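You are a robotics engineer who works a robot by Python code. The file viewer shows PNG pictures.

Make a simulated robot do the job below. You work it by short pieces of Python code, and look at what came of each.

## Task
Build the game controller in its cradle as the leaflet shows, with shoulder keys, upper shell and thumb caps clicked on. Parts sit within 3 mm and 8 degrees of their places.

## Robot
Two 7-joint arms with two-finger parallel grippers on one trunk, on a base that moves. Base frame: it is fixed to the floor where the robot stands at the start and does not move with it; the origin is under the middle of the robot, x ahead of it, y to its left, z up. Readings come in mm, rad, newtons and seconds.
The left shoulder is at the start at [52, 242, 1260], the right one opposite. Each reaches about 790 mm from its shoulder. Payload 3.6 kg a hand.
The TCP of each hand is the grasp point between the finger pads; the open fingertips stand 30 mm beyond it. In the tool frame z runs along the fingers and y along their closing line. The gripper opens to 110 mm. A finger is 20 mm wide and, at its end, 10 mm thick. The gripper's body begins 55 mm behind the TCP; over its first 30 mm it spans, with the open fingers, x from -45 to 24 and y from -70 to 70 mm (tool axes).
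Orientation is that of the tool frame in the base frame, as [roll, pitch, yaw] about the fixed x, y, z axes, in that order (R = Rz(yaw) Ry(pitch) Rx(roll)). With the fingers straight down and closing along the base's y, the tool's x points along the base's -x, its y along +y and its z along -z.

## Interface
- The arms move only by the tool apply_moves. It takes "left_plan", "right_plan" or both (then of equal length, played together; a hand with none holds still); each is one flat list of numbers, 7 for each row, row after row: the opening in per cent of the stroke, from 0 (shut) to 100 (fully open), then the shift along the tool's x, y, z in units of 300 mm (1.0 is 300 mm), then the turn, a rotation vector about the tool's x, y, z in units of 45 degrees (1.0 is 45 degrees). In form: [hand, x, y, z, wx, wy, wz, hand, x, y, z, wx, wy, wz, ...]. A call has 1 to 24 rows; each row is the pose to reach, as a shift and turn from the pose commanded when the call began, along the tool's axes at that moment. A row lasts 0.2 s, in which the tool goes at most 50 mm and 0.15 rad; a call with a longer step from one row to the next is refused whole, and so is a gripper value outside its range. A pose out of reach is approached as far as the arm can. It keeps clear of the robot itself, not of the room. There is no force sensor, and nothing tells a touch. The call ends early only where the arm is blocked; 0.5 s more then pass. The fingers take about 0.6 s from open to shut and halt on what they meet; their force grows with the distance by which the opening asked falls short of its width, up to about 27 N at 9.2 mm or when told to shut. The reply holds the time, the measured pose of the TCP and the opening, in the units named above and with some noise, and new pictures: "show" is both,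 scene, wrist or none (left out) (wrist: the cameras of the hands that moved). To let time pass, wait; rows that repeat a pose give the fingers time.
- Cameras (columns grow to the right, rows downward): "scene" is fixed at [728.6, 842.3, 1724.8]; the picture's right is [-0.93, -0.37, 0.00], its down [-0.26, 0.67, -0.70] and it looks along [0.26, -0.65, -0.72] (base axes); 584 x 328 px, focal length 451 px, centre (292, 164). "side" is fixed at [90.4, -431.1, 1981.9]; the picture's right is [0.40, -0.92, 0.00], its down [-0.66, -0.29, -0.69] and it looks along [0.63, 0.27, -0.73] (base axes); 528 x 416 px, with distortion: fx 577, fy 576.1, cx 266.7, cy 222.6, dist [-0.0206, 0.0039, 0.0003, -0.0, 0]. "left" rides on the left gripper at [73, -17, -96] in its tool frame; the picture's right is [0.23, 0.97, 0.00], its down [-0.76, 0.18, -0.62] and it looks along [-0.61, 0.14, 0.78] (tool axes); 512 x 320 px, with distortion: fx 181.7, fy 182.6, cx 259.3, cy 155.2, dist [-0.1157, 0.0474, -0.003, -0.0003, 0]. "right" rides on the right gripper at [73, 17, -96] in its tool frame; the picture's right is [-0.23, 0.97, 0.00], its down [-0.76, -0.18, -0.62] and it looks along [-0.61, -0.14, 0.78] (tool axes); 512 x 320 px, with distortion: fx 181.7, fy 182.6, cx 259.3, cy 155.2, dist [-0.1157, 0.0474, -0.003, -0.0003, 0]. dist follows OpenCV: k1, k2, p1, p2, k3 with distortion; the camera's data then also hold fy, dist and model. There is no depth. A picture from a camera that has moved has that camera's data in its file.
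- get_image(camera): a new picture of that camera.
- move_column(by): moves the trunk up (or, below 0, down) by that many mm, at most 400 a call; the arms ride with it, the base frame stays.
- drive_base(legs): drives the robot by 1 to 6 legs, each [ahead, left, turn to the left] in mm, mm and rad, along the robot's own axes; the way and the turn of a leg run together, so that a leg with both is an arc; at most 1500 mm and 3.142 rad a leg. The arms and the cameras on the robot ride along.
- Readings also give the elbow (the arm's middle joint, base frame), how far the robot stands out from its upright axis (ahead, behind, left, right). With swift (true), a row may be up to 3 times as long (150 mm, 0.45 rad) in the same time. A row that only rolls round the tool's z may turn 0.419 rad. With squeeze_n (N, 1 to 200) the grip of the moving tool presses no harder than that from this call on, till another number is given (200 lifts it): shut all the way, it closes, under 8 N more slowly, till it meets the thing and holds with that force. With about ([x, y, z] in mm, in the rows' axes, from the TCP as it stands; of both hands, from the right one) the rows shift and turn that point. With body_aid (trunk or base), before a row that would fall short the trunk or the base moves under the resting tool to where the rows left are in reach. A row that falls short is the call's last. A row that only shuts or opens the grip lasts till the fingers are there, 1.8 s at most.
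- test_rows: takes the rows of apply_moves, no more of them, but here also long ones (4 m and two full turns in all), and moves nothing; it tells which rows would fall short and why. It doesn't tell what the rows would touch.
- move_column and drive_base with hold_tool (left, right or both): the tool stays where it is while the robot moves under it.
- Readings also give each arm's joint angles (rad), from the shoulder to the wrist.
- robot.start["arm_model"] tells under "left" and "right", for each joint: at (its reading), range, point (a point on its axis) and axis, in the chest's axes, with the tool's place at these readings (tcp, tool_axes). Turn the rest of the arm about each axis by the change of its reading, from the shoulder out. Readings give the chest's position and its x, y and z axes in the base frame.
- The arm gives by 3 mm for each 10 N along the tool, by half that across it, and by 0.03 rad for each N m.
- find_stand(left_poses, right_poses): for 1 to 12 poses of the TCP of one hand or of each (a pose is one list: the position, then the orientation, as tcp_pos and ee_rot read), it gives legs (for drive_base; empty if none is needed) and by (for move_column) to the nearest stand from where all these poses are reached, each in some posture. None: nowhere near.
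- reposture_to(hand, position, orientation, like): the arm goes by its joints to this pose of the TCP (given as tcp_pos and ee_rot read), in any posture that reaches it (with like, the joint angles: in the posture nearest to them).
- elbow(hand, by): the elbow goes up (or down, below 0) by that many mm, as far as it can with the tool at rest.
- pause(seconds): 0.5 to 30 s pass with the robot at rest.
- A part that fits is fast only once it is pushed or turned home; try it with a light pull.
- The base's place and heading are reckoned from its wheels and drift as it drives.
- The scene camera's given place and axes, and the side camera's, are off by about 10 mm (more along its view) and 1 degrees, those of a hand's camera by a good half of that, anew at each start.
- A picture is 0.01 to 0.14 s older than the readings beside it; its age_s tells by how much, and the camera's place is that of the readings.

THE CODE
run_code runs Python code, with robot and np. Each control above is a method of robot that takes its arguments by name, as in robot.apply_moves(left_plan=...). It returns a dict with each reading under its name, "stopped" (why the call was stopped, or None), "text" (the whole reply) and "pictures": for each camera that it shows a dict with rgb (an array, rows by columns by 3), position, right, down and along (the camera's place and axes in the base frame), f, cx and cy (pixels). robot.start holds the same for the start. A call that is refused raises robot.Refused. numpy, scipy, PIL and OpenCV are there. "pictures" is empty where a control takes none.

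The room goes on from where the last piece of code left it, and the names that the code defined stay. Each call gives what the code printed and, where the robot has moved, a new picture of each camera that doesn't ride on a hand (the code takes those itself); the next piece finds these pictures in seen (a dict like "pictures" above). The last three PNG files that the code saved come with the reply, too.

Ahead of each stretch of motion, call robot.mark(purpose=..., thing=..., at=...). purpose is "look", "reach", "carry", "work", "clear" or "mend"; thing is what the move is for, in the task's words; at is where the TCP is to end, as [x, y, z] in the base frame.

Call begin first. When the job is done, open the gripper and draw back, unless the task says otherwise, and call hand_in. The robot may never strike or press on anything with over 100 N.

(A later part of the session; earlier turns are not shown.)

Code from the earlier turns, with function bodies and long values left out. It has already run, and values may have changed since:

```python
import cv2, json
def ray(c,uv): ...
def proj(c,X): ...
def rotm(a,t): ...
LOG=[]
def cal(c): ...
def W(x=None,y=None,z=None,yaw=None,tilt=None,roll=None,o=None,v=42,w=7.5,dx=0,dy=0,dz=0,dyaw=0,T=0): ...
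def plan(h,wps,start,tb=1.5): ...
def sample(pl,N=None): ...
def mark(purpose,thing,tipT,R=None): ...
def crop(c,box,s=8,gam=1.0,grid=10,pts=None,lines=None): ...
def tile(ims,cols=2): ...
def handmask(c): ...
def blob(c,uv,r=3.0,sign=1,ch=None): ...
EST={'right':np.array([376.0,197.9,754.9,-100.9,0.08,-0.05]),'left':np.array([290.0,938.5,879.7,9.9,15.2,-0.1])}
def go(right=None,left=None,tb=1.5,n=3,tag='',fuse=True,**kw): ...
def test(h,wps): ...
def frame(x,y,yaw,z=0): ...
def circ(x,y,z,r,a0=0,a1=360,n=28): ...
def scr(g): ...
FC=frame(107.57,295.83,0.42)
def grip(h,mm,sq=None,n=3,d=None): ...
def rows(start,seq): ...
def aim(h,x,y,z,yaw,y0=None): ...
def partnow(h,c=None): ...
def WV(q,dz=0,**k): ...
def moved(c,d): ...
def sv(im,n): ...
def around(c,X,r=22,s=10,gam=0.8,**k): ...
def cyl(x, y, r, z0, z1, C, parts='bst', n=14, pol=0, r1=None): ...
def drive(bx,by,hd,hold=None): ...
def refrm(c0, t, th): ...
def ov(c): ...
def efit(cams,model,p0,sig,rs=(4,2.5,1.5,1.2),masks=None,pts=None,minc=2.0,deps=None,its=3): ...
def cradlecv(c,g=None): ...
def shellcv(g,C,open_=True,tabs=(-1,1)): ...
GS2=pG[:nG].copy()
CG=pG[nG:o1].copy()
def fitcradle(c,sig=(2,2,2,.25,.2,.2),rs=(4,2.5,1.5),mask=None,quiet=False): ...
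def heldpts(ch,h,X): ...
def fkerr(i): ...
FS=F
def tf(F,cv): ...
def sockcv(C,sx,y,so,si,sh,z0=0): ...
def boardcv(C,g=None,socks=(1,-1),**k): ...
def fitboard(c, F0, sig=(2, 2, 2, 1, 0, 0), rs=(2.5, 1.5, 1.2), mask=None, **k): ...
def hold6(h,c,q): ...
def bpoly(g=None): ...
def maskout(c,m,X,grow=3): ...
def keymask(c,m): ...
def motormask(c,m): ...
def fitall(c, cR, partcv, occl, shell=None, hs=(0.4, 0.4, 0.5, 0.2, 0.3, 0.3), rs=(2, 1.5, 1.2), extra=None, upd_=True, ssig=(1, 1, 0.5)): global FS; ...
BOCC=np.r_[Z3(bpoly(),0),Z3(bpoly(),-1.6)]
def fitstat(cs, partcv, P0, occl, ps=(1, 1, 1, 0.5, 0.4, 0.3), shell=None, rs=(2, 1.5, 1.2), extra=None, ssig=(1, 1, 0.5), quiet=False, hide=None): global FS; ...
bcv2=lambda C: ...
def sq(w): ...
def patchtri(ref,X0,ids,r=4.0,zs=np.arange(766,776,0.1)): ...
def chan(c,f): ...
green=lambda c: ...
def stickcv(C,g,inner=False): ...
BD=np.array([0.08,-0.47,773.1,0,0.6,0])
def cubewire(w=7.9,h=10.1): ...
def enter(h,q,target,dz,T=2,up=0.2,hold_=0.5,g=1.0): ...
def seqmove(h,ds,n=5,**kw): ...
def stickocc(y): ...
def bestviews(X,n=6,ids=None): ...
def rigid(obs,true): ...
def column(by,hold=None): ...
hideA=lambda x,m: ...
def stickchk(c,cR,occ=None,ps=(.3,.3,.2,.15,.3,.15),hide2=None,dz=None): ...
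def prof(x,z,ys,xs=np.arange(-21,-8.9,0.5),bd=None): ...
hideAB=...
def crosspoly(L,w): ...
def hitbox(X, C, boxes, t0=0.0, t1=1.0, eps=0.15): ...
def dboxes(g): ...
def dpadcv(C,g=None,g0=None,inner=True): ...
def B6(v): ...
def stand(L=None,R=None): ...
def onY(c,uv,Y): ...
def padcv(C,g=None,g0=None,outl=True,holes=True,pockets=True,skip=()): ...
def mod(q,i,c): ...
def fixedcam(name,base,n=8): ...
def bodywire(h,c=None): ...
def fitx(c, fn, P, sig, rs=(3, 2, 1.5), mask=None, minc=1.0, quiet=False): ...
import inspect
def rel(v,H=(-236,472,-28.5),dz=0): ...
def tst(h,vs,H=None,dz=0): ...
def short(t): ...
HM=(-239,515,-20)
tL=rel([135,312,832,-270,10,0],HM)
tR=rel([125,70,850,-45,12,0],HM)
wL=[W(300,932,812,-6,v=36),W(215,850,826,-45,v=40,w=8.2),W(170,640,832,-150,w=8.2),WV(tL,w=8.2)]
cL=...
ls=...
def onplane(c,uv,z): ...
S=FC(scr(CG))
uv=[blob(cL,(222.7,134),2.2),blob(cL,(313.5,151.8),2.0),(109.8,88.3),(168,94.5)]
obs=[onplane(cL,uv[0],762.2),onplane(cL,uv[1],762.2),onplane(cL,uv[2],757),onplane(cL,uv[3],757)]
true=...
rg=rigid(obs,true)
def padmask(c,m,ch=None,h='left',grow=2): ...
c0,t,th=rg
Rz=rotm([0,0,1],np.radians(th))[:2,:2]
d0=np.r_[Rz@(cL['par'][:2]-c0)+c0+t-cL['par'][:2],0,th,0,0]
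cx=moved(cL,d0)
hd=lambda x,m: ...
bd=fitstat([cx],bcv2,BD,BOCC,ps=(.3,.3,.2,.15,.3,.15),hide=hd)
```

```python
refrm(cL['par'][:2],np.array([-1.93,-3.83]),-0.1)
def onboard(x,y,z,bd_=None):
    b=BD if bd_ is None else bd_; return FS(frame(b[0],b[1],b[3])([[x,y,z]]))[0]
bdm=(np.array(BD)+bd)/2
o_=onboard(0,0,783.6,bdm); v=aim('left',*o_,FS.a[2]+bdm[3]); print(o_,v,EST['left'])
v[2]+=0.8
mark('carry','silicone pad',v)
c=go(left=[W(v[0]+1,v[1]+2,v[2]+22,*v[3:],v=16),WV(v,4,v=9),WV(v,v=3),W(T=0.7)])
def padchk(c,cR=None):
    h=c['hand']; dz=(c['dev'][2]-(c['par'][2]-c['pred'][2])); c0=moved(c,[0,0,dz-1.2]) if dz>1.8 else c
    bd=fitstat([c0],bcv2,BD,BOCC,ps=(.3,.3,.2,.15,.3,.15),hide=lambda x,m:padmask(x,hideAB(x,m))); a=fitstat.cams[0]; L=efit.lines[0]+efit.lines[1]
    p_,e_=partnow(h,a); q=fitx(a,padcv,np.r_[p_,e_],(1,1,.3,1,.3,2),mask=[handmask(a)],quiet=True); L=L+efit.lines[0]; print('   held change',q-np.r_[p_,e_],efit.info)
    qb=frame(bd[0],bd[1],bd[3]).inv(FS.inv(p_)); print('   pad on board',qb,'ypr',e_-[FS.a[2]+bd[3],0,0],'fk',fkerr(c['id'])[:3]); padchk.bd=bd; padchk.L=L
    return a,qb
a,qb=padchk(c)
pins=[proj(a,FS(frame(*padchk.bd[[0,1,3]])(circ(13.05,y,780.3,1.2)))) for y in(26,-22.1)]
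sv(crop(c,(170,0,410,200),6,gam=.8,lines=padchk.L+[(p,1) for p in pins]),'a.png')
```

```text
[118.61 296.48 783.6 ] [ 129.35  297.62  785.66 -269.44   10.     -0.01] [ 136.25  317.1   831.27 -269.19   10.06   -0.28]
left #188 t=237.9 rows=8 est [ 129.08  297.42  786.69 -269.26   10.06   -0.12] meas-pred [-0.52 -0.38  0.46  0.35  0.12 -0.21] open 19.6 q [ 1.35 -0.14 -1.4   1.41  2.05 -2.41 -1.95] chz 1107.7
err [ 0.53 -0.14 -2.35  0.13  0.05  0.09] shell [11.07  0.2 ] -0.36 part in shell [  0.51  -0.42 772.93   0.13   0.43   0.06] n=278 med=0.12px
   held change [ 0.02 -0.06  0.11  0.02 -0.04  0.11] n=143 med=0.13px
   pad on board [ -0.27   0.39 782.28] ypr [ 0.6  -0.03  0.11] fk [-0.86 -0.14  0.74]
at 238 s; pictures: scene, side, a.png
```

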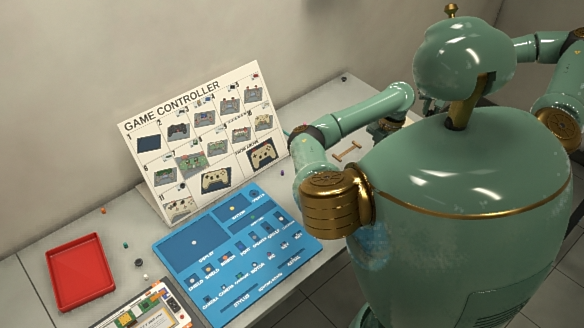

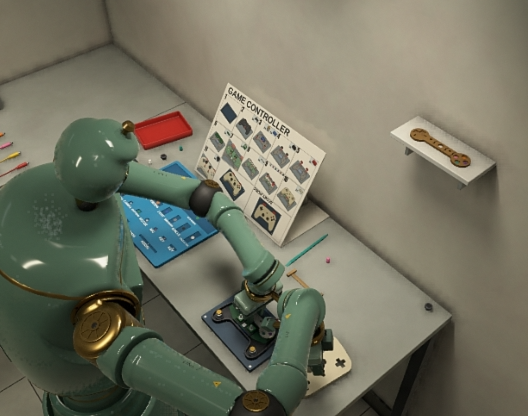

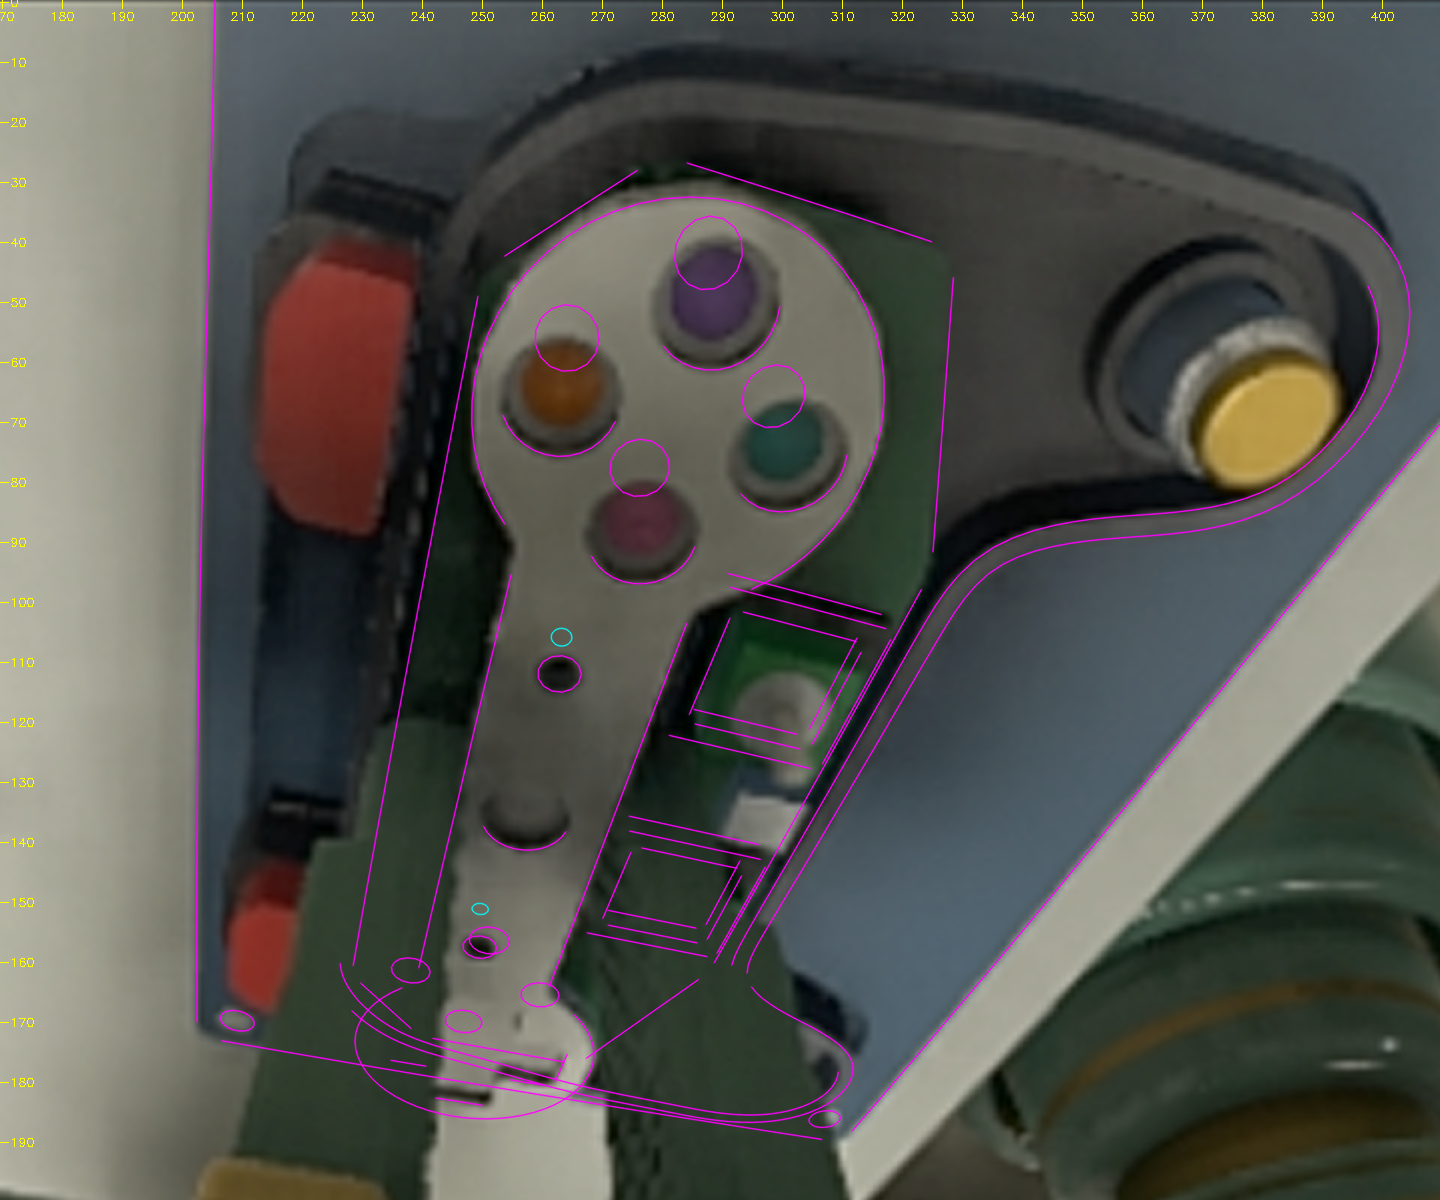

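```python
mark('carry','silicone pad',EST['left']-[0,0,9,0,0,0])
c=go(left=[W(dx=0.05,dy=-0.4,dyaw=-0.45,dz=-0.8,T=1),W(dz=-4.4,v=2.5),W(T=0.8)],tb=0.5,fuse=False)
a,qb=padchk(c)
pins=[proj(a,FS(frame(*padchk.bd[[0,1,3]])(circ(13.05,y,780.3,1.2)))) for y in(26,-22.1)]
sv(tile([crop(c,(200,10,340,195),6,gam=.8,lines=padchk.L+[(p,1) for p in pins]),crop(c,(200,10,340,195),6,gam=.6)]),'a.png')
```

```text
left #189 t=239.0 rows=5 est [ 129.13  297.02  781.49 -269.71   10.06   -0.12] meas-pred [ 0.74  1.04  0.53  0.09  0.08 -0.04] open 19.6 q [ 1.34 -0.15 -1.4   1.4   2.04 -2.41 -1.96] chz 1107.7
err [ 0.71 -0.03 -1.28  0.06  0.14  0.03] shell [11.06  0.16] -0.36 part in shell [  0.6   -0.34 772.95   0.12   0.45   0.05] n=262 med=0.13px
   held change [ 0.   -0.08  0.1   0.03 -0.07  0.08] n=148 med=0.13px
   pad on board [ -0.13   0.16 778.14] ypr [ 0.09 -0.08  0.2 ] fk [-0.45  0.62  0.56]
at 239 s; pictures: scene, side, a.png
```

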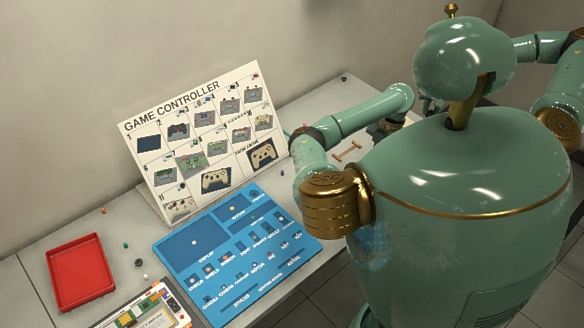

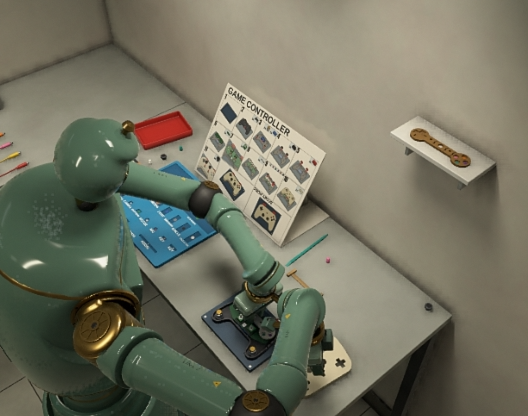

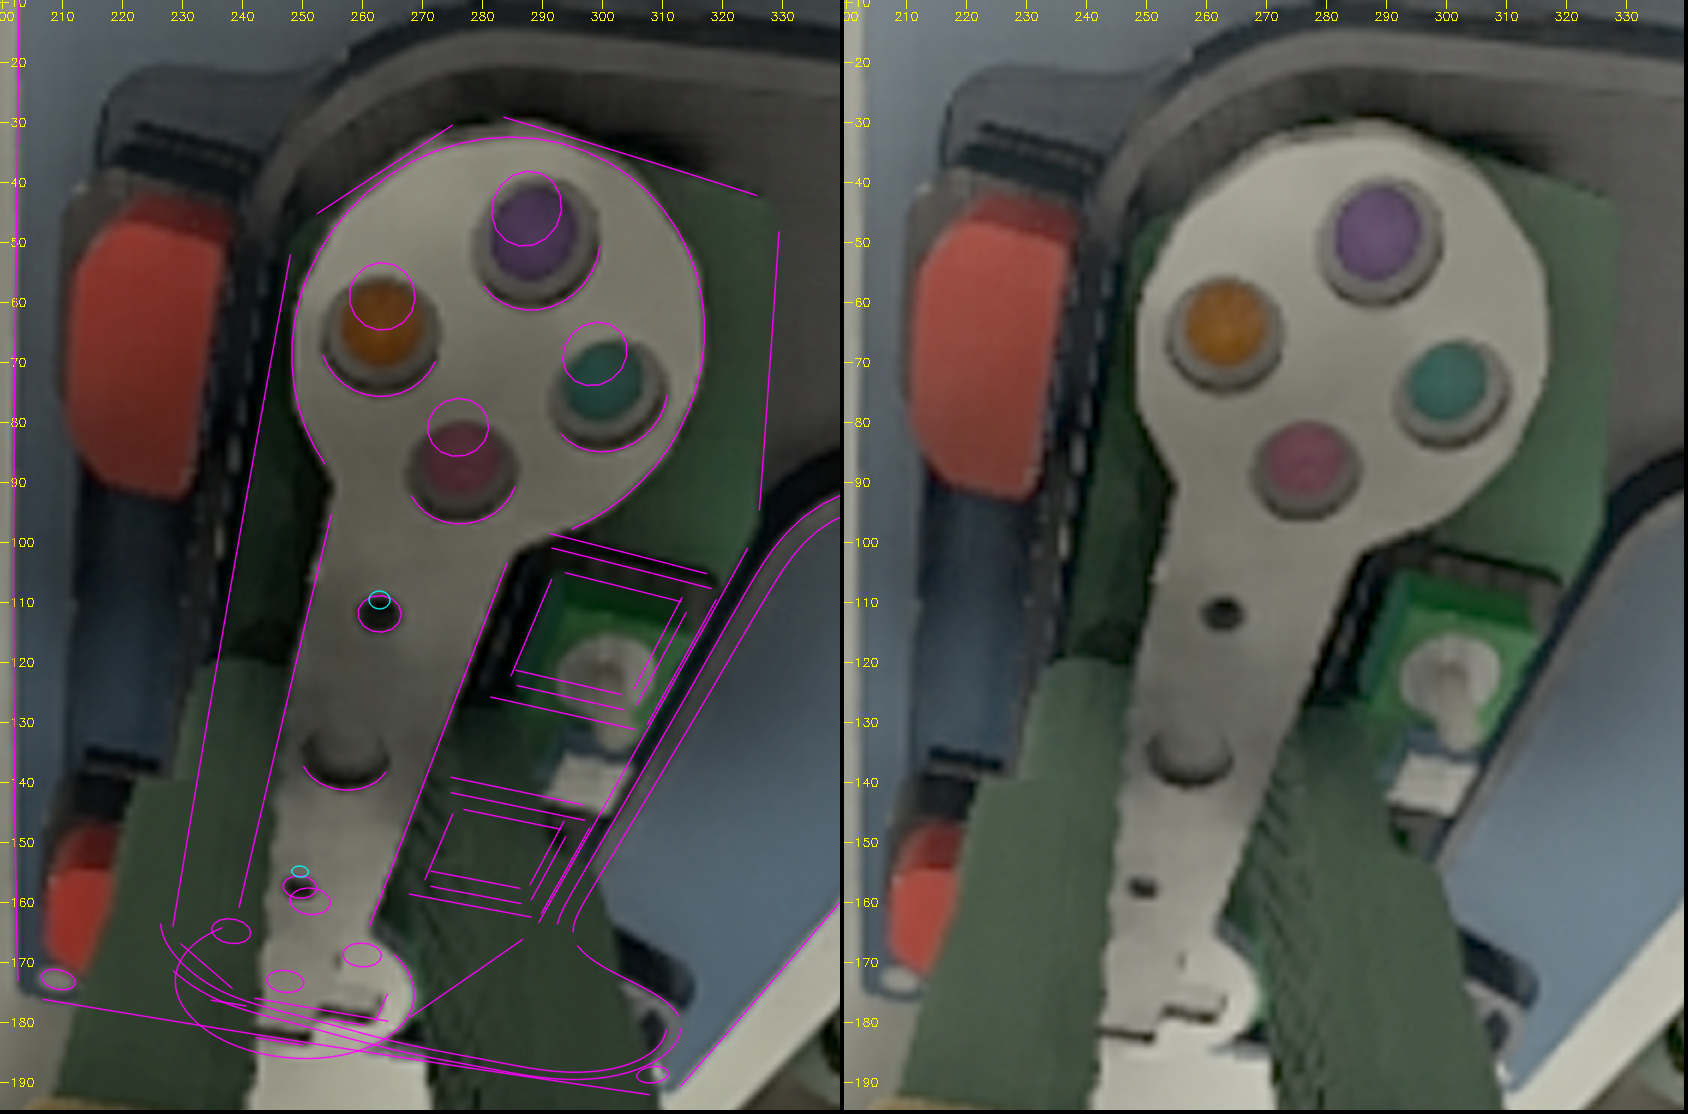

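```python
c=go(left=[W(dz=-5.6,v=2.5),W(T=0.8)],tb=0.5,fuse=False)
a,qb=padchk(c)
pins=[proj(a,FS(frame(*padchk.bd[[0,1,3]])(circ(13.05,y,780.3,1.2)))) for y in(26,-22.1)]
sv(tile([crop(c,(200,10,340,195),6,gam=.8,lines=padchk.L+[(p,1) for p in pins]),crop(c,(200,10,340,195),6,gam=.6)]),'a.png')
```

```text
left #190 t=239.9 rows=4 est [ 129.13  297.02  775.89 -269.71   10.06   -0.12] meas-pred [-0.78 -0.67  0.06  0.06 -0.01 -0.03] open 19.6 q [ 1.32 -0.15 -1.4   1.4   2.01 -2.4  -1.98] chz 1107.8
err [-0.06 -0.48 -0.96  0.21 -0.15 -0.07] shell [11.18 -0.48] -0.51 part in shell [  0.4   -0.55 772.93   0.13   0.42   0.05] n=279 med=0.13px
   held change [ 0.   -0.07  0.15  0.03 -0.06  0.14] n=150 med=0.13px
   pad on board [ -0.81   0.53 772.84] ypr [ 0.38 -0.18 -0.09] fk [-1.37 -0.26  0.99]
at 240 s; pictures: scene, side, a.png
```

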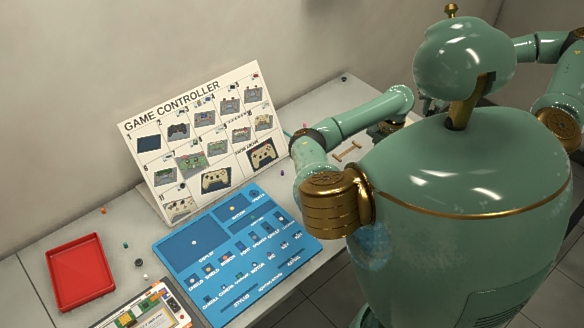

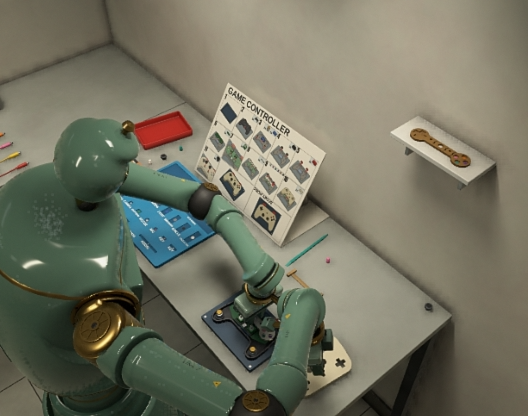

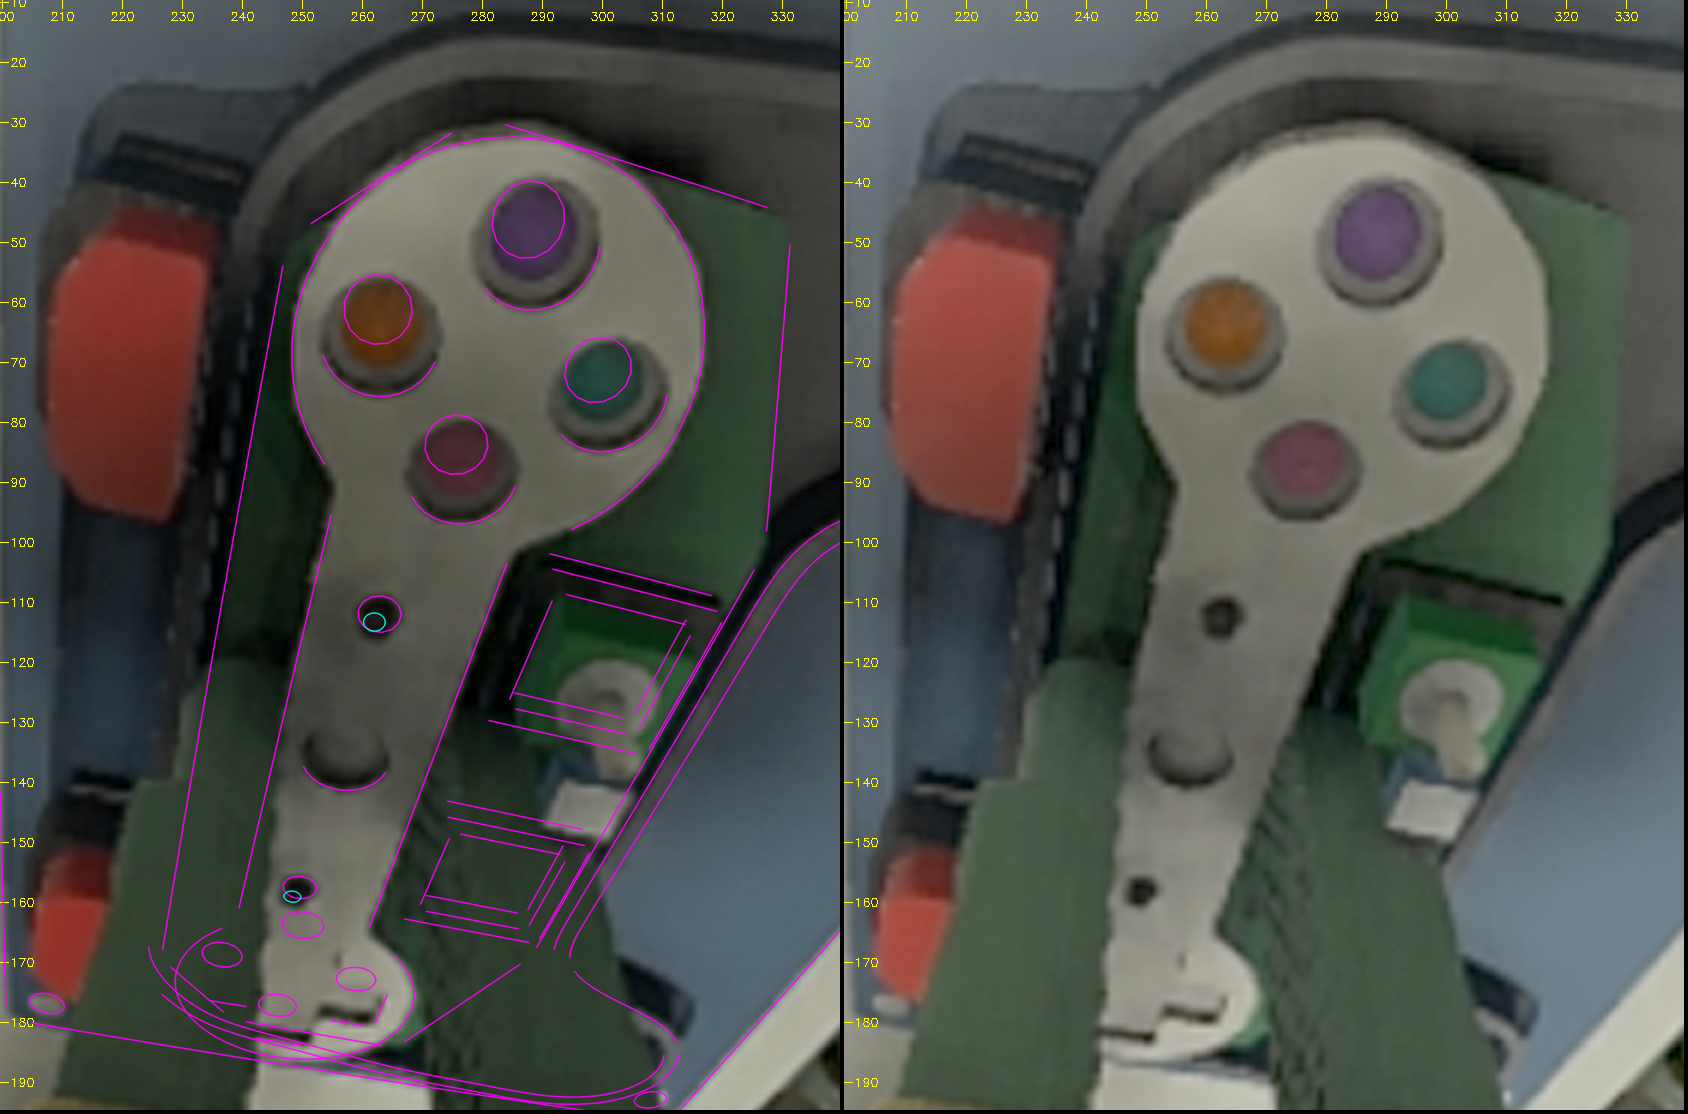

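```python
seatP=c
ims=[]
for i,X in((180,(364,979,757)),(178,(364,979,757)),(183,(364,979,757)),(176,(364,979,757)),(180,(505,975,757)),(178,(505,975,757))):
    ims.append(around(cal(LOG[i]),X,20,12,.7))
sv(tile(ims,3),'a.png')
for nm,X in(('white',(252,990,757)),('purple',(295,517,757)),('pink',(411,326,757)),('capB',(300,980,757)),('capA',(500,48,757))): print(nm,bestviews(X,8))
```

```text
white ([57, 55, 8, 10, 14, 41, 45, 47], [182, 183, 201, 201, 201, 201, 201, 203])
purple ([21, 22, 24, 23, 114, 115, 113, 20], [112, 113, 113, 113, 121, 121, 137, 145])
pink ([43, 42, 40, 39, 18, 17, 16, 85], [91, 91, 131, 196, 197, 199, 205, 220])
capB ([174, 176, 57, 55, 8, 10, 14, 41], [126, 126, 215, 217, 234, 234, 234, 235])
capA ([162, 163, 161, 164, 43, 42, 40, 172], [177, 177, 198, 204, 242, 243, 281, 305])
at 240 s; pictures: a.png
```

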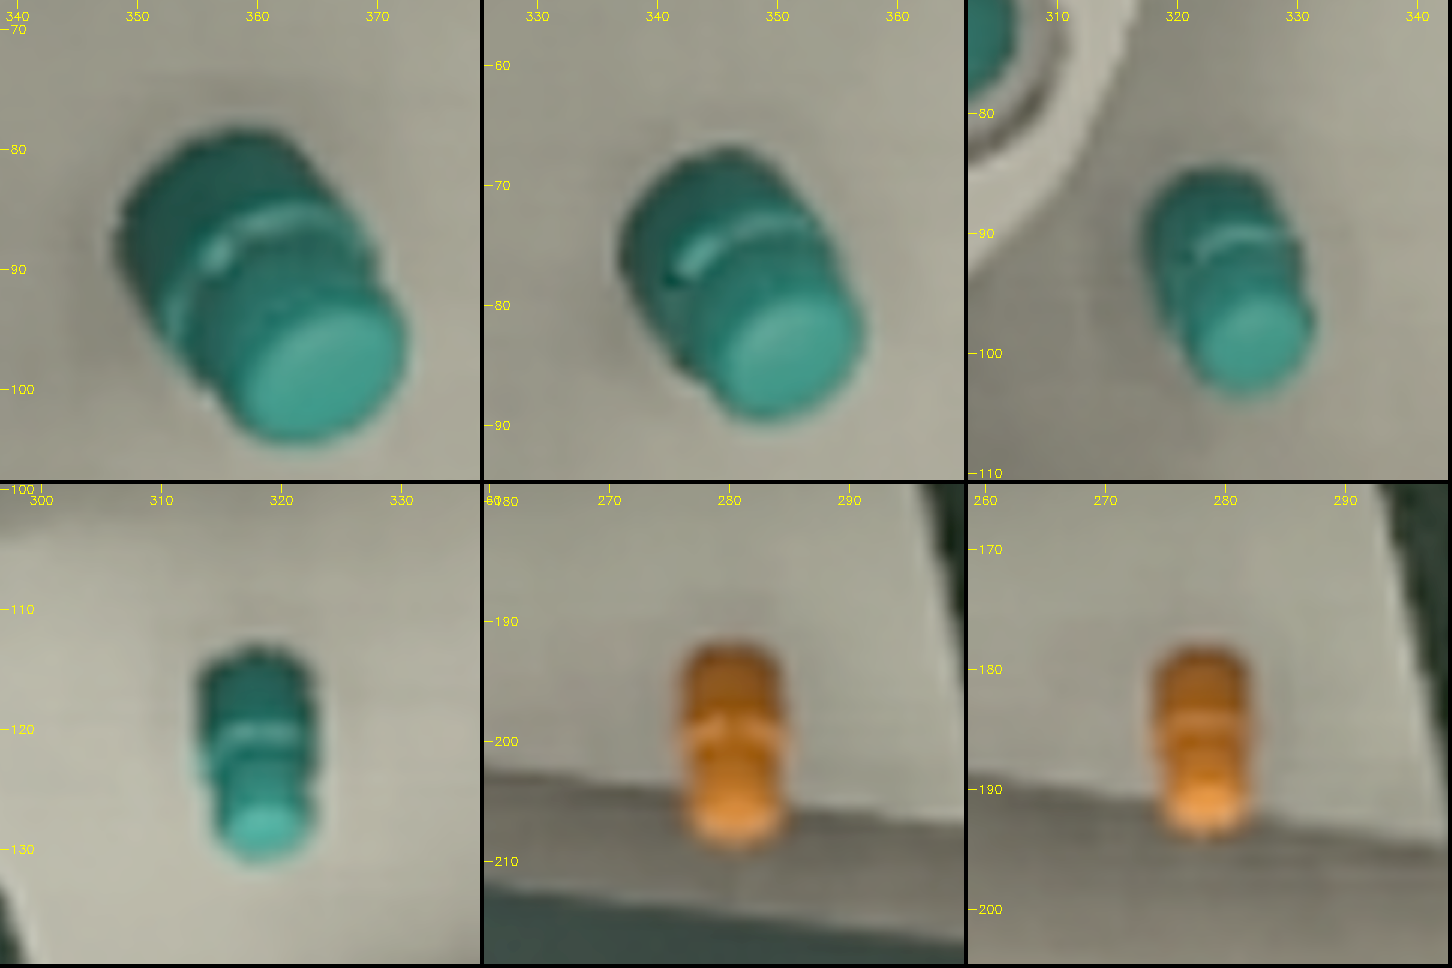

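```python
P0=np.array([419.14,925.28,749.2,-90.3])
def regpad(i):
    c=cal(LOG[i]); cv=padcv(frame(P0[0],P0[1],P0[3],P0[2]).inv(c['position'])); F_=frame(P0[0],P0[1],P0[3],P0[2])
    d=efit([c],lambda q,i,c:(moved(c,q),tf(F_,cv)),np.zeros(6),[2,2,2,.3,.15,.15],rs=(3,2,1.5),minc=1.0); print(i,d,efit.info); return moved(c,d)
rp=[regpad(i) for i in(174,176,178,180)]
BT=np.array([5.1,8.5,4.1,15.8])
def btncv(C,g=None,pol=0,ring=False,top=True):
    g=BT if g is None else g; r0,h0,r1,h1=g
    d=np.array(C[:2]); a=np.degrees(np.arctan2(d[1],d[0])); L=np.linalg.norm(d); el=(C[2]-h0)/L
    cv=cyl(0,0,r0,0,h0,C,'bs',pol=pol)
    z0=min(h0+np.sqrt(r0**2-r1**2)*el+0.3,h1-1.2)
    cv+=cyl(0,0,r1,z0,h1,C,'st' if z0<h1-1.5 else 't',pol=pol)
    if top: cv+=[(x[0],0,0.5) for x in cyl(0,0,r1,h0,h1,C,'n')]
    return cv
def fitbtn(cs,x,y,z,g=None,free=False,sig=(2,2,0),rs=(3,2,1.5),pol=0,top=True,mask=None):
    g=BT if g is None else np.array(g); C=[np.array(c['position'])-[x,y,z] for c in cs]
    q=efit(cs,lambda q,i,c:(c,[(t[0]+q[:3],)+tuple(t[1:]) for t in btncv(C[i],q[3:],pol,top=top)]),np.r_[x,y,z,g],np.r_[sig,[1,1,1,1] if free is True else ([0,0,0,0] if free is False else free)],rs=rs,minc=1.0,masks=mask or [np.ones((320,512),np.uint8)]*len(cs))
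    print('btn',q,'sd',efit.sd,efit.info); return q
red=lambda c:chan(c,lambda R,G,B:R)
q=fitbtn([red(c) for c in rp],364,979,749.2,free=True,top=False,sig=(2,2,1)); L=efit.lines
ims=[around(c,q[:3]+[0,0,8],20,12,.7,lines=l) for c,l in zip(rp,L)]
q2=fitbtn([chan(c,lambda R,G,B:B) for c in rp[2:]],505,975,749.2,g=q[3:],top=False,sig=(5,2,0)); L=efit.lines
ims+=[around(c,q2[:3]+[0,0,8],20,12,.7,lines=l) for c,l in zip(rp[2:],L)]
sv(tile(ims,3),'a.png')
sv(tile([around(cal(LOG[i]),(262,990,757),30,8,.7,pts=proj(cal(LOG[i]),[(252,990,749.2),(300,980,749.2)])) for i in(57,55,8,10,41,45)],3),'b.png')
```

```text
174 [ 0.17  0.23 -0.96 -0.05 -0.18  0.06] n=241 med=0.09px
176 [ 0.21  0.09 -0.41 -0.07 -0.17  0.03] n=240 med=0.08px
178 [ 0.6   0.24 -0.41  0.06 -0.09  0.04] n=232 med=0.10px
180 [ 0.72 -0.5  -0.5   0.11 -0.1   0.07] n=233 med=0.12px
Traceback (most recent call last):
  File "code227", line 17, in fitbtn
    q=efit(cs,lambda q,i,c:(c,[(t[0]+q[:3],)+tuple(t[1:]) for t in btncv(C[i],q[3:],pol,top=top)]),np.r_[x,y,z,g],np.r_[sig,[1,1,1,1] if free is True else ([0,0,0,0] if free is False else free)],rs=rs,minc=1.0,masks=mask or [np.ones((320,512),np.uint8)]*len(cs))
  File "code105", line 23, in efit
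    e=f(p)
  File "code105", line 21, in <lambda>
    blocks=[(lambda q,i=i:ri(q,i),D[i][3],[j for j in (fr if deps is None else deps[i]) if sig[j]>0]) for i in range(len(cams))]+([(pts,None,list(fr))] if pts else [])
                          ~~^^^^^
  File "code105", line 17, in ri
    def ri(q,i): ok,t,nrm,w=D[i]; return ((pr(q,i)[0][ok]-t)*nrm).sum(1)/0.3
                                           ~~~~~~~~~~^^^^
IndexError: boolean index did not match indexed array along axis 0; size of axis is 44 but size of corresponding boolean axis is 60
at 240 s; pictures: none, as the robot has not moved
```

```python
def btncv(C,g=None,pol=0,ring=False,top=True,g0=None):
    g=BT if g is None else g; g0=g if g0 is None else g0; r0,h0,r1,h1=g
    L=np.linalg.norm(C[:2]); el=(C[2]-g0[1])/L; z0=g0[1]+np.sqrt(g0[0]**2-g0[2]**2)*el+0.3
    cv=cyl(0,0,r0,0,h0-0.5,C,'bs',pol=pol)+cyl(0,0,r1,min(z0,g0[3]-1.2),h1,C,'st' if z0<g0[3]-2 else 't',pol=pol)
    if top: cv+=[(x[0],0,0.5) for x in cyl(0,0,r1,h0,h1,C,'n')]
    if ring: cv+=[(x[0],0,0.5) for x in cyl(0,0,r0,0,h0,C,'n')]
    return cv
def fitbtn(cs,x,y,z,g=None,free=False,sig=(2,2,0),rs=(3,2,1.5),pol=0,top=False,mask=None,quiet=False):
    g=BT if g is None else np.array(g); C=[np.array(c['position'])-[x,y,z] for c in cs]
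    q=efit(cs,lambda q,i,c:(c,[(t[0]+q[:3],)+tuple(t[1:]) for t in btncv(C[i],q[3:],pol,top=top,g0=g)]),np.r_[x,y,z,g],np.r_[sig,[1,0,1,1] if free is True else ([0,0,0,0] if free is False else free)],rs=rs,minc=1.0,masks=mask or [np.ones((320,512),np.uint8)]*len(cs))
    if not quiet: print('btn',q,'sd',efit.sd,efit.info)
    return q
for f in(red,lambda c:chan(c,lambda R,G,B:200*R/(G+4))):
  q=fitbtn([f(c) for c in rp],364,979,749.2,free=True,sig=(2,2,1)); q=fitbtn([f(c) for c in rp],*q[:3],g=q[3:],free=True,sig=(2,2,1)); L=efit.lines
ims=[around(c,q[:3]+[0,0,8],20,12,.7,lines=l) for c,l in zip(rp,L)]
q2=fitbtn([chan(c,lambda R,G,B:B) for c in rp[2:]],505,975,749.2,g=q[3:],sig=(5,2,0)); L=efit.lines
ims+=[around(c,q2[:3]+[0,0,8],20,12,.7,lines=l) for c,l in zip(rp[2:],L)]
sv(tile(ims,3),'a.png')
sv(tile([around(cal(LOG[i]),(262,990,757),30,8,.7,pts=proj(cal(LOG[i]),[(252,990,749.2),(300,980,749.2)])) for i in(57,55,8,10,41,45)],3),'b.png')
```

```text
btn [366.27 980.33 749.78   5.13   8.5    4.26  14.83] sd [0.04 0.05 0.11 0.03 0.   0.03 0.12] n=240 med=0.12px
btn [366.31 980.35 749.76   5.14   8.5    4.26  14.81] sd [0.04 0.05 0.11 0.03 0.   0.03 0.12] n=224 med=0.11px
btn [366.1  980.1  750.49   4.79   8.5    4.01  14.56] sd [0.04 0.06 0.12 0.03 0.   0.03 0.12] n=240 med=0.17px
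btn [366.1  980.11 750.51   4.8    8.5    3.97  14.57] sd [0.05 0.06 0.12 0.03 0.   0.03 0.12] n=224 med=0.16px
btn [505.45 973.93 749.2    4.8    8.5    3.97  14.57] sd [0.15 0.07 0.   0.   0.   0.   0.  ] n=118 med=0.28px
at 240 s; pictures: a.png, b.png
```

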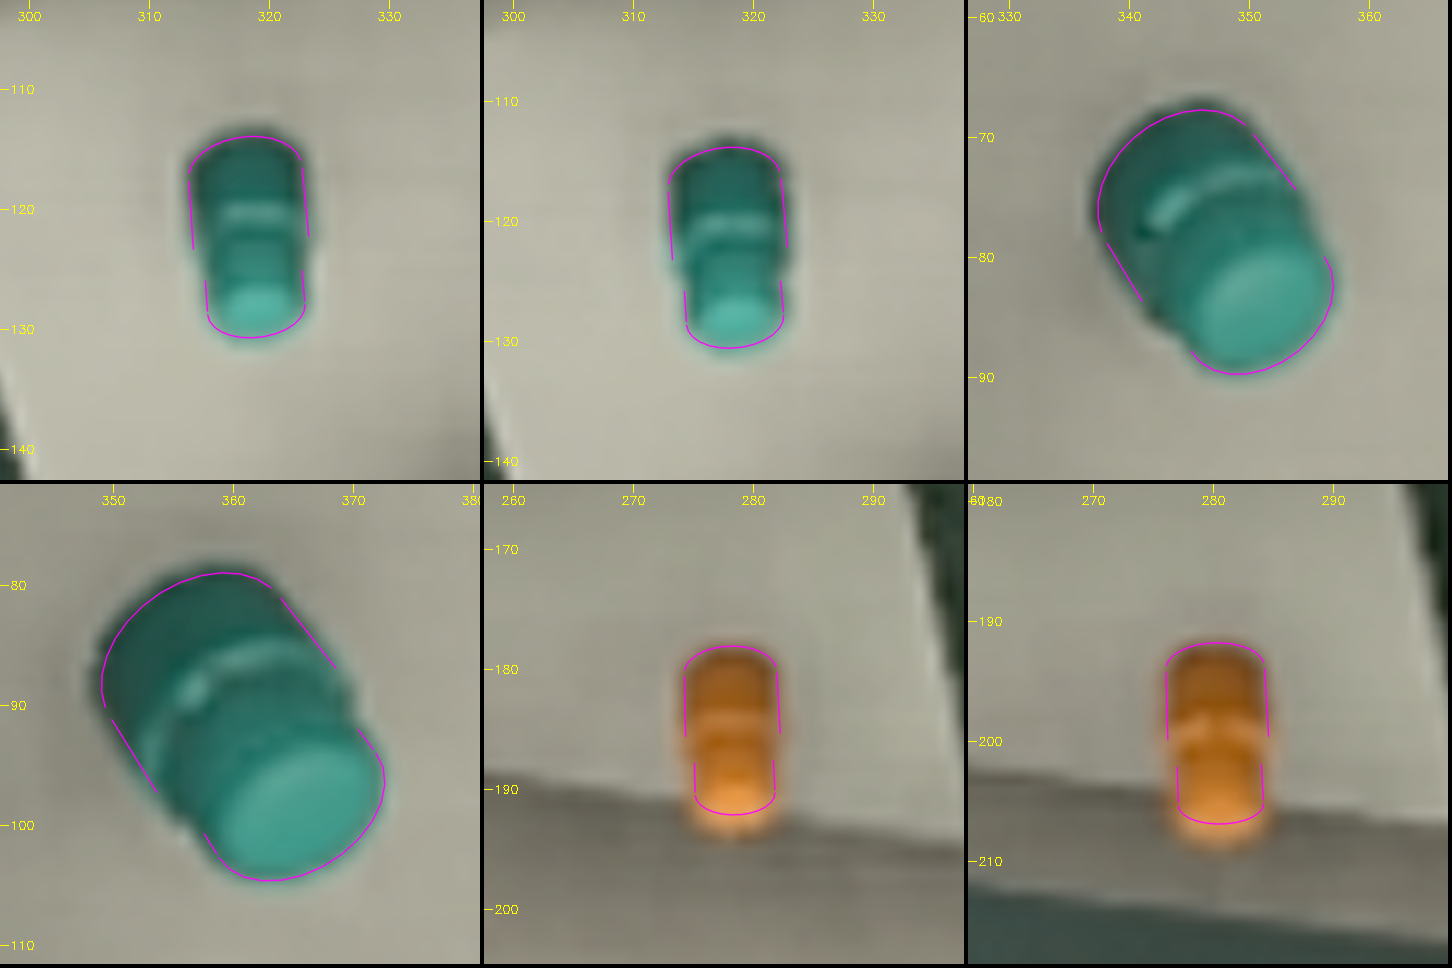

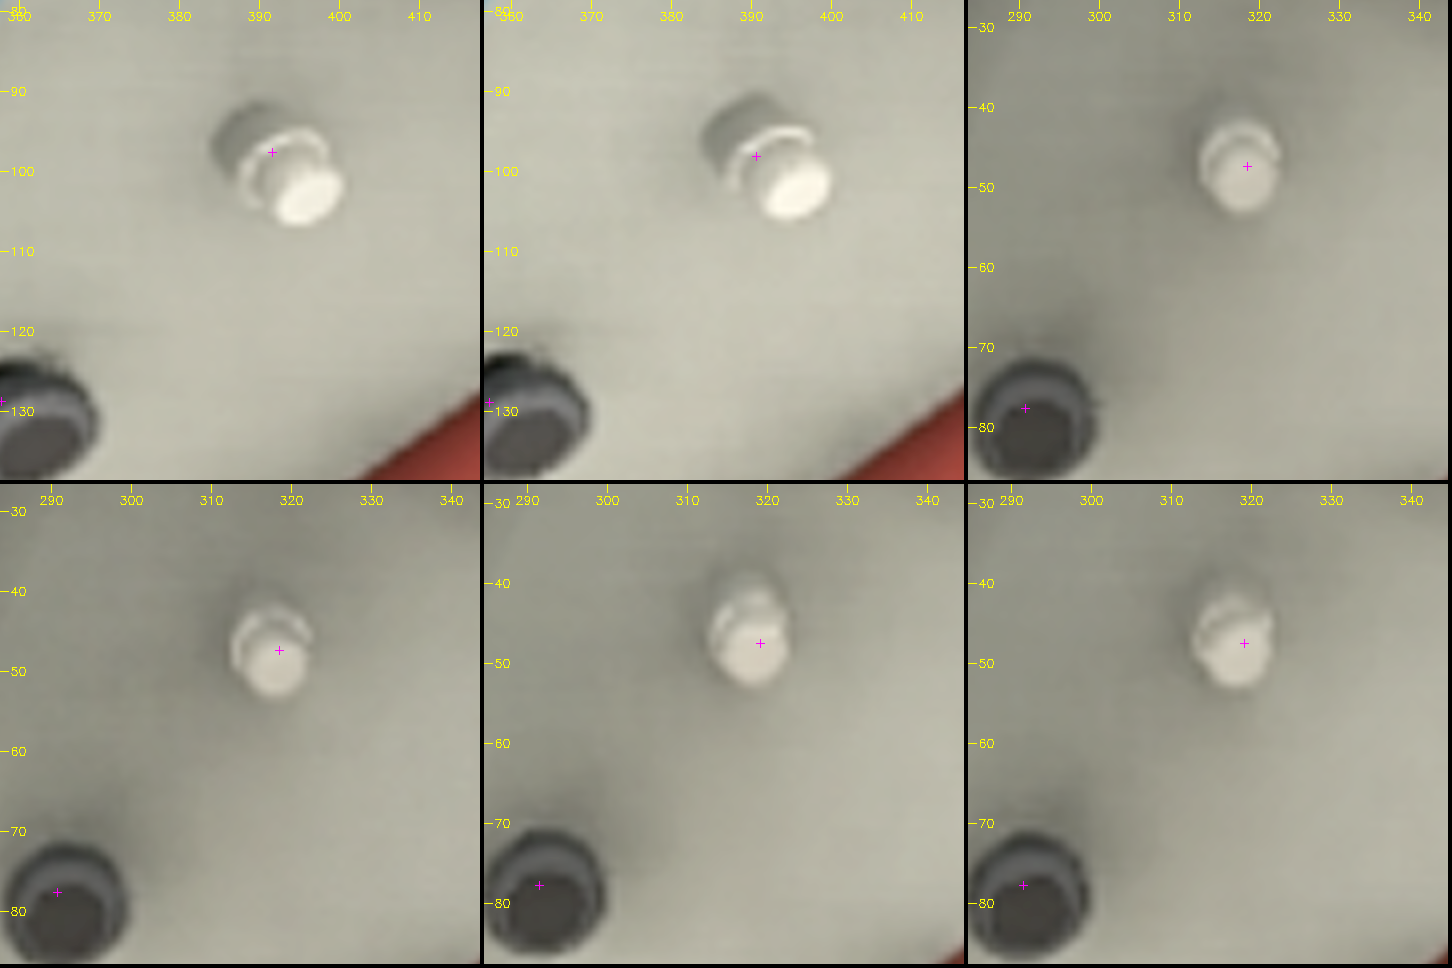

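```python
BT=np.array([5.12,8.6,4.24,15.1])
PD=np.array([0.0,0.0,773.0,0.3,0,0]); PD[:2]=frame(*padchk.bd[[0,1,3]])([[-0.7,0.4,0]])[0][:2]; print(PD)
def onpad(x,y,z,p=None):
    p=PD if p is None else p; return FS(frame(p[0],p[1],p[3])([[x,y,z]]))[0]
vD=aim('right',*onpad(9,52.1,786),FS.a[2]+PD[3]); vD[2]+=1; print(vD)
hw=np.array([250,988.5,786,-180,0,0])
wL=[W(o=25.2,T=2),W(dz=10,v=7),W(dz=30,dy=5,v=20),W(160,430,835,-255,v=38),W(235,900,820,-185,2,0,v=44),WV(hw,8,v=30),WV(hw,v=9)]
wR=[W(T=7),W(128,290,835,vD[3],vD[4],vD[5],v=36),WV(vD,22,v=24),WV(vD,4,v=10),WV(vD,v=4)]
test('left',wL); test('right',wR)
sL=sample(plan('left',wL,EST['left'])); sR=sample(plan('right',wR,EST['right']),len(sL)); print(len(sL),np.round([np.linalg.norm(a_[:2]-b_[:2]) for a_,b_ in zip(sL,sR)]))
```

```text
[ -0.3   -0.15 773.     0.3    0.     0.  ]
[126.56 348.21 798.88 -44.62  12.02  -0.08]
left 24 every row is in reach
right 20 right hand would fall short: row 11, 12, 13, 14, 15, 16, 17, 18, 19, 20 (row 11: the arm would meet the other arm; short by 37.0 mm and 0.0 rad; the last pose is in reach with the trunk moved by 100.0 mm; with body_aid the robot looks for a place from which the rows are in reach)
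25 [226. 226. 226. 226. 229. 244. 277. 303. 309. 314. 322. 330. 338. 350. 368. 390. 423. 466. 509. 551. 585. 613. 640. 652. 652.]
at 240 s; pictures: scene, side
```

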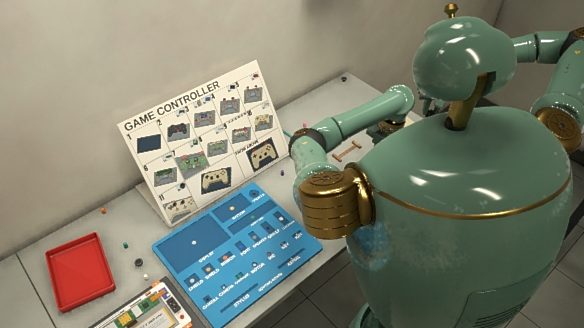

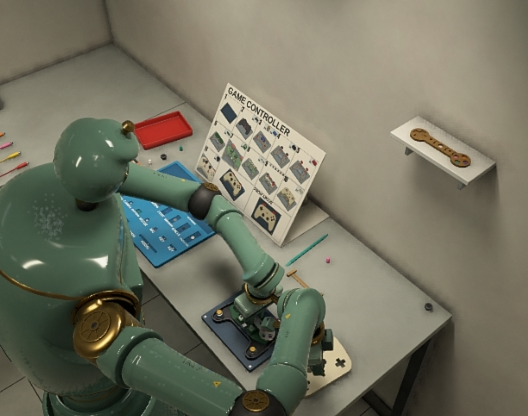

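```python
def test2(right,left):
    pl={'right':plan('right',right,EST['right']),'left':plan('left',left,EST['left'])}; N=max(len(sample(p)) for p in pl.values()); kw={}
    for h in pl:
        seq=sample(pl[h],N)
        if N>24: seq=seq[np.unique(np.linspace(0,N-1,24).round().astype(int))]
        kw[h+'_plan']=rows(EST[h],seq)
    t=robot.test_rows(**kw)['text']; print(N,t); return 'every row' in t and 'short' not in t
wL=wL[1:]; wR[0]=W(T=5.5)
if test2(wR,wL):
    mark('clear','silicone pad',EST['left']+[0,0,40,0,0,0])
    c=grip('left',25.2); a,qb=padchk(c)
    mark('carry','d-pad',vD)
    cR,cL=go(right=wR,left=wL)
    sv(tile([cv2.resize(x['rgb'],None,fx=2.5,fy=2.5,interpolation=cv2.INTER_CUBIC) for x in(cL,cR)],1),'a.png')
```

```text
23 every row is in reach
left #191 t=240.6 grip -> 25.0 meas-pred [-0.44 -0.93 -0.03  0.05 -0.01 -0.01]
err [ 0.36 -0.79 -1.15  0.16 -0.09  0.03] shell [11.31  0.44] -0.53 part in shell [ -0.02  -0.74 773.07   0.01   0.59   0.02] n=221 med=0.13px
   held change [-1.78 -0.01  0.14  1.22 -0.21  0.38] n=117 med=0.55px
   pad on board [ -0.11  -0.5  772.67] ypr [ 0.46 -0.08 -0.03] fk [-0.44 -0.58  1.18]
right #192 t=246.2 rows=23 est [125.84 349.17 798.92 -44.65  11.92  -0.05] meas-pred [-1.07  1.43  0.07 -0.04 -0.14  0.04] open 22.1 q [ 1.88  0.2  -1.95  2.08 -2.33  1.63 -1.25] chz 1109.0
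left #193 t=246.2 rows=23 est [ 252.15  988.42  784.29 -180.18    0.43   -0.02] meas-pred [ 2.35 -0.09 -1.87 -0.19  0.47 -0.02] open 25.1 q [ 1.1   1.85 -1.4   1.72  2.04 -1.24 -2.61] chz 1109.0
at 246 s; pictures: scene, side, a.png
```

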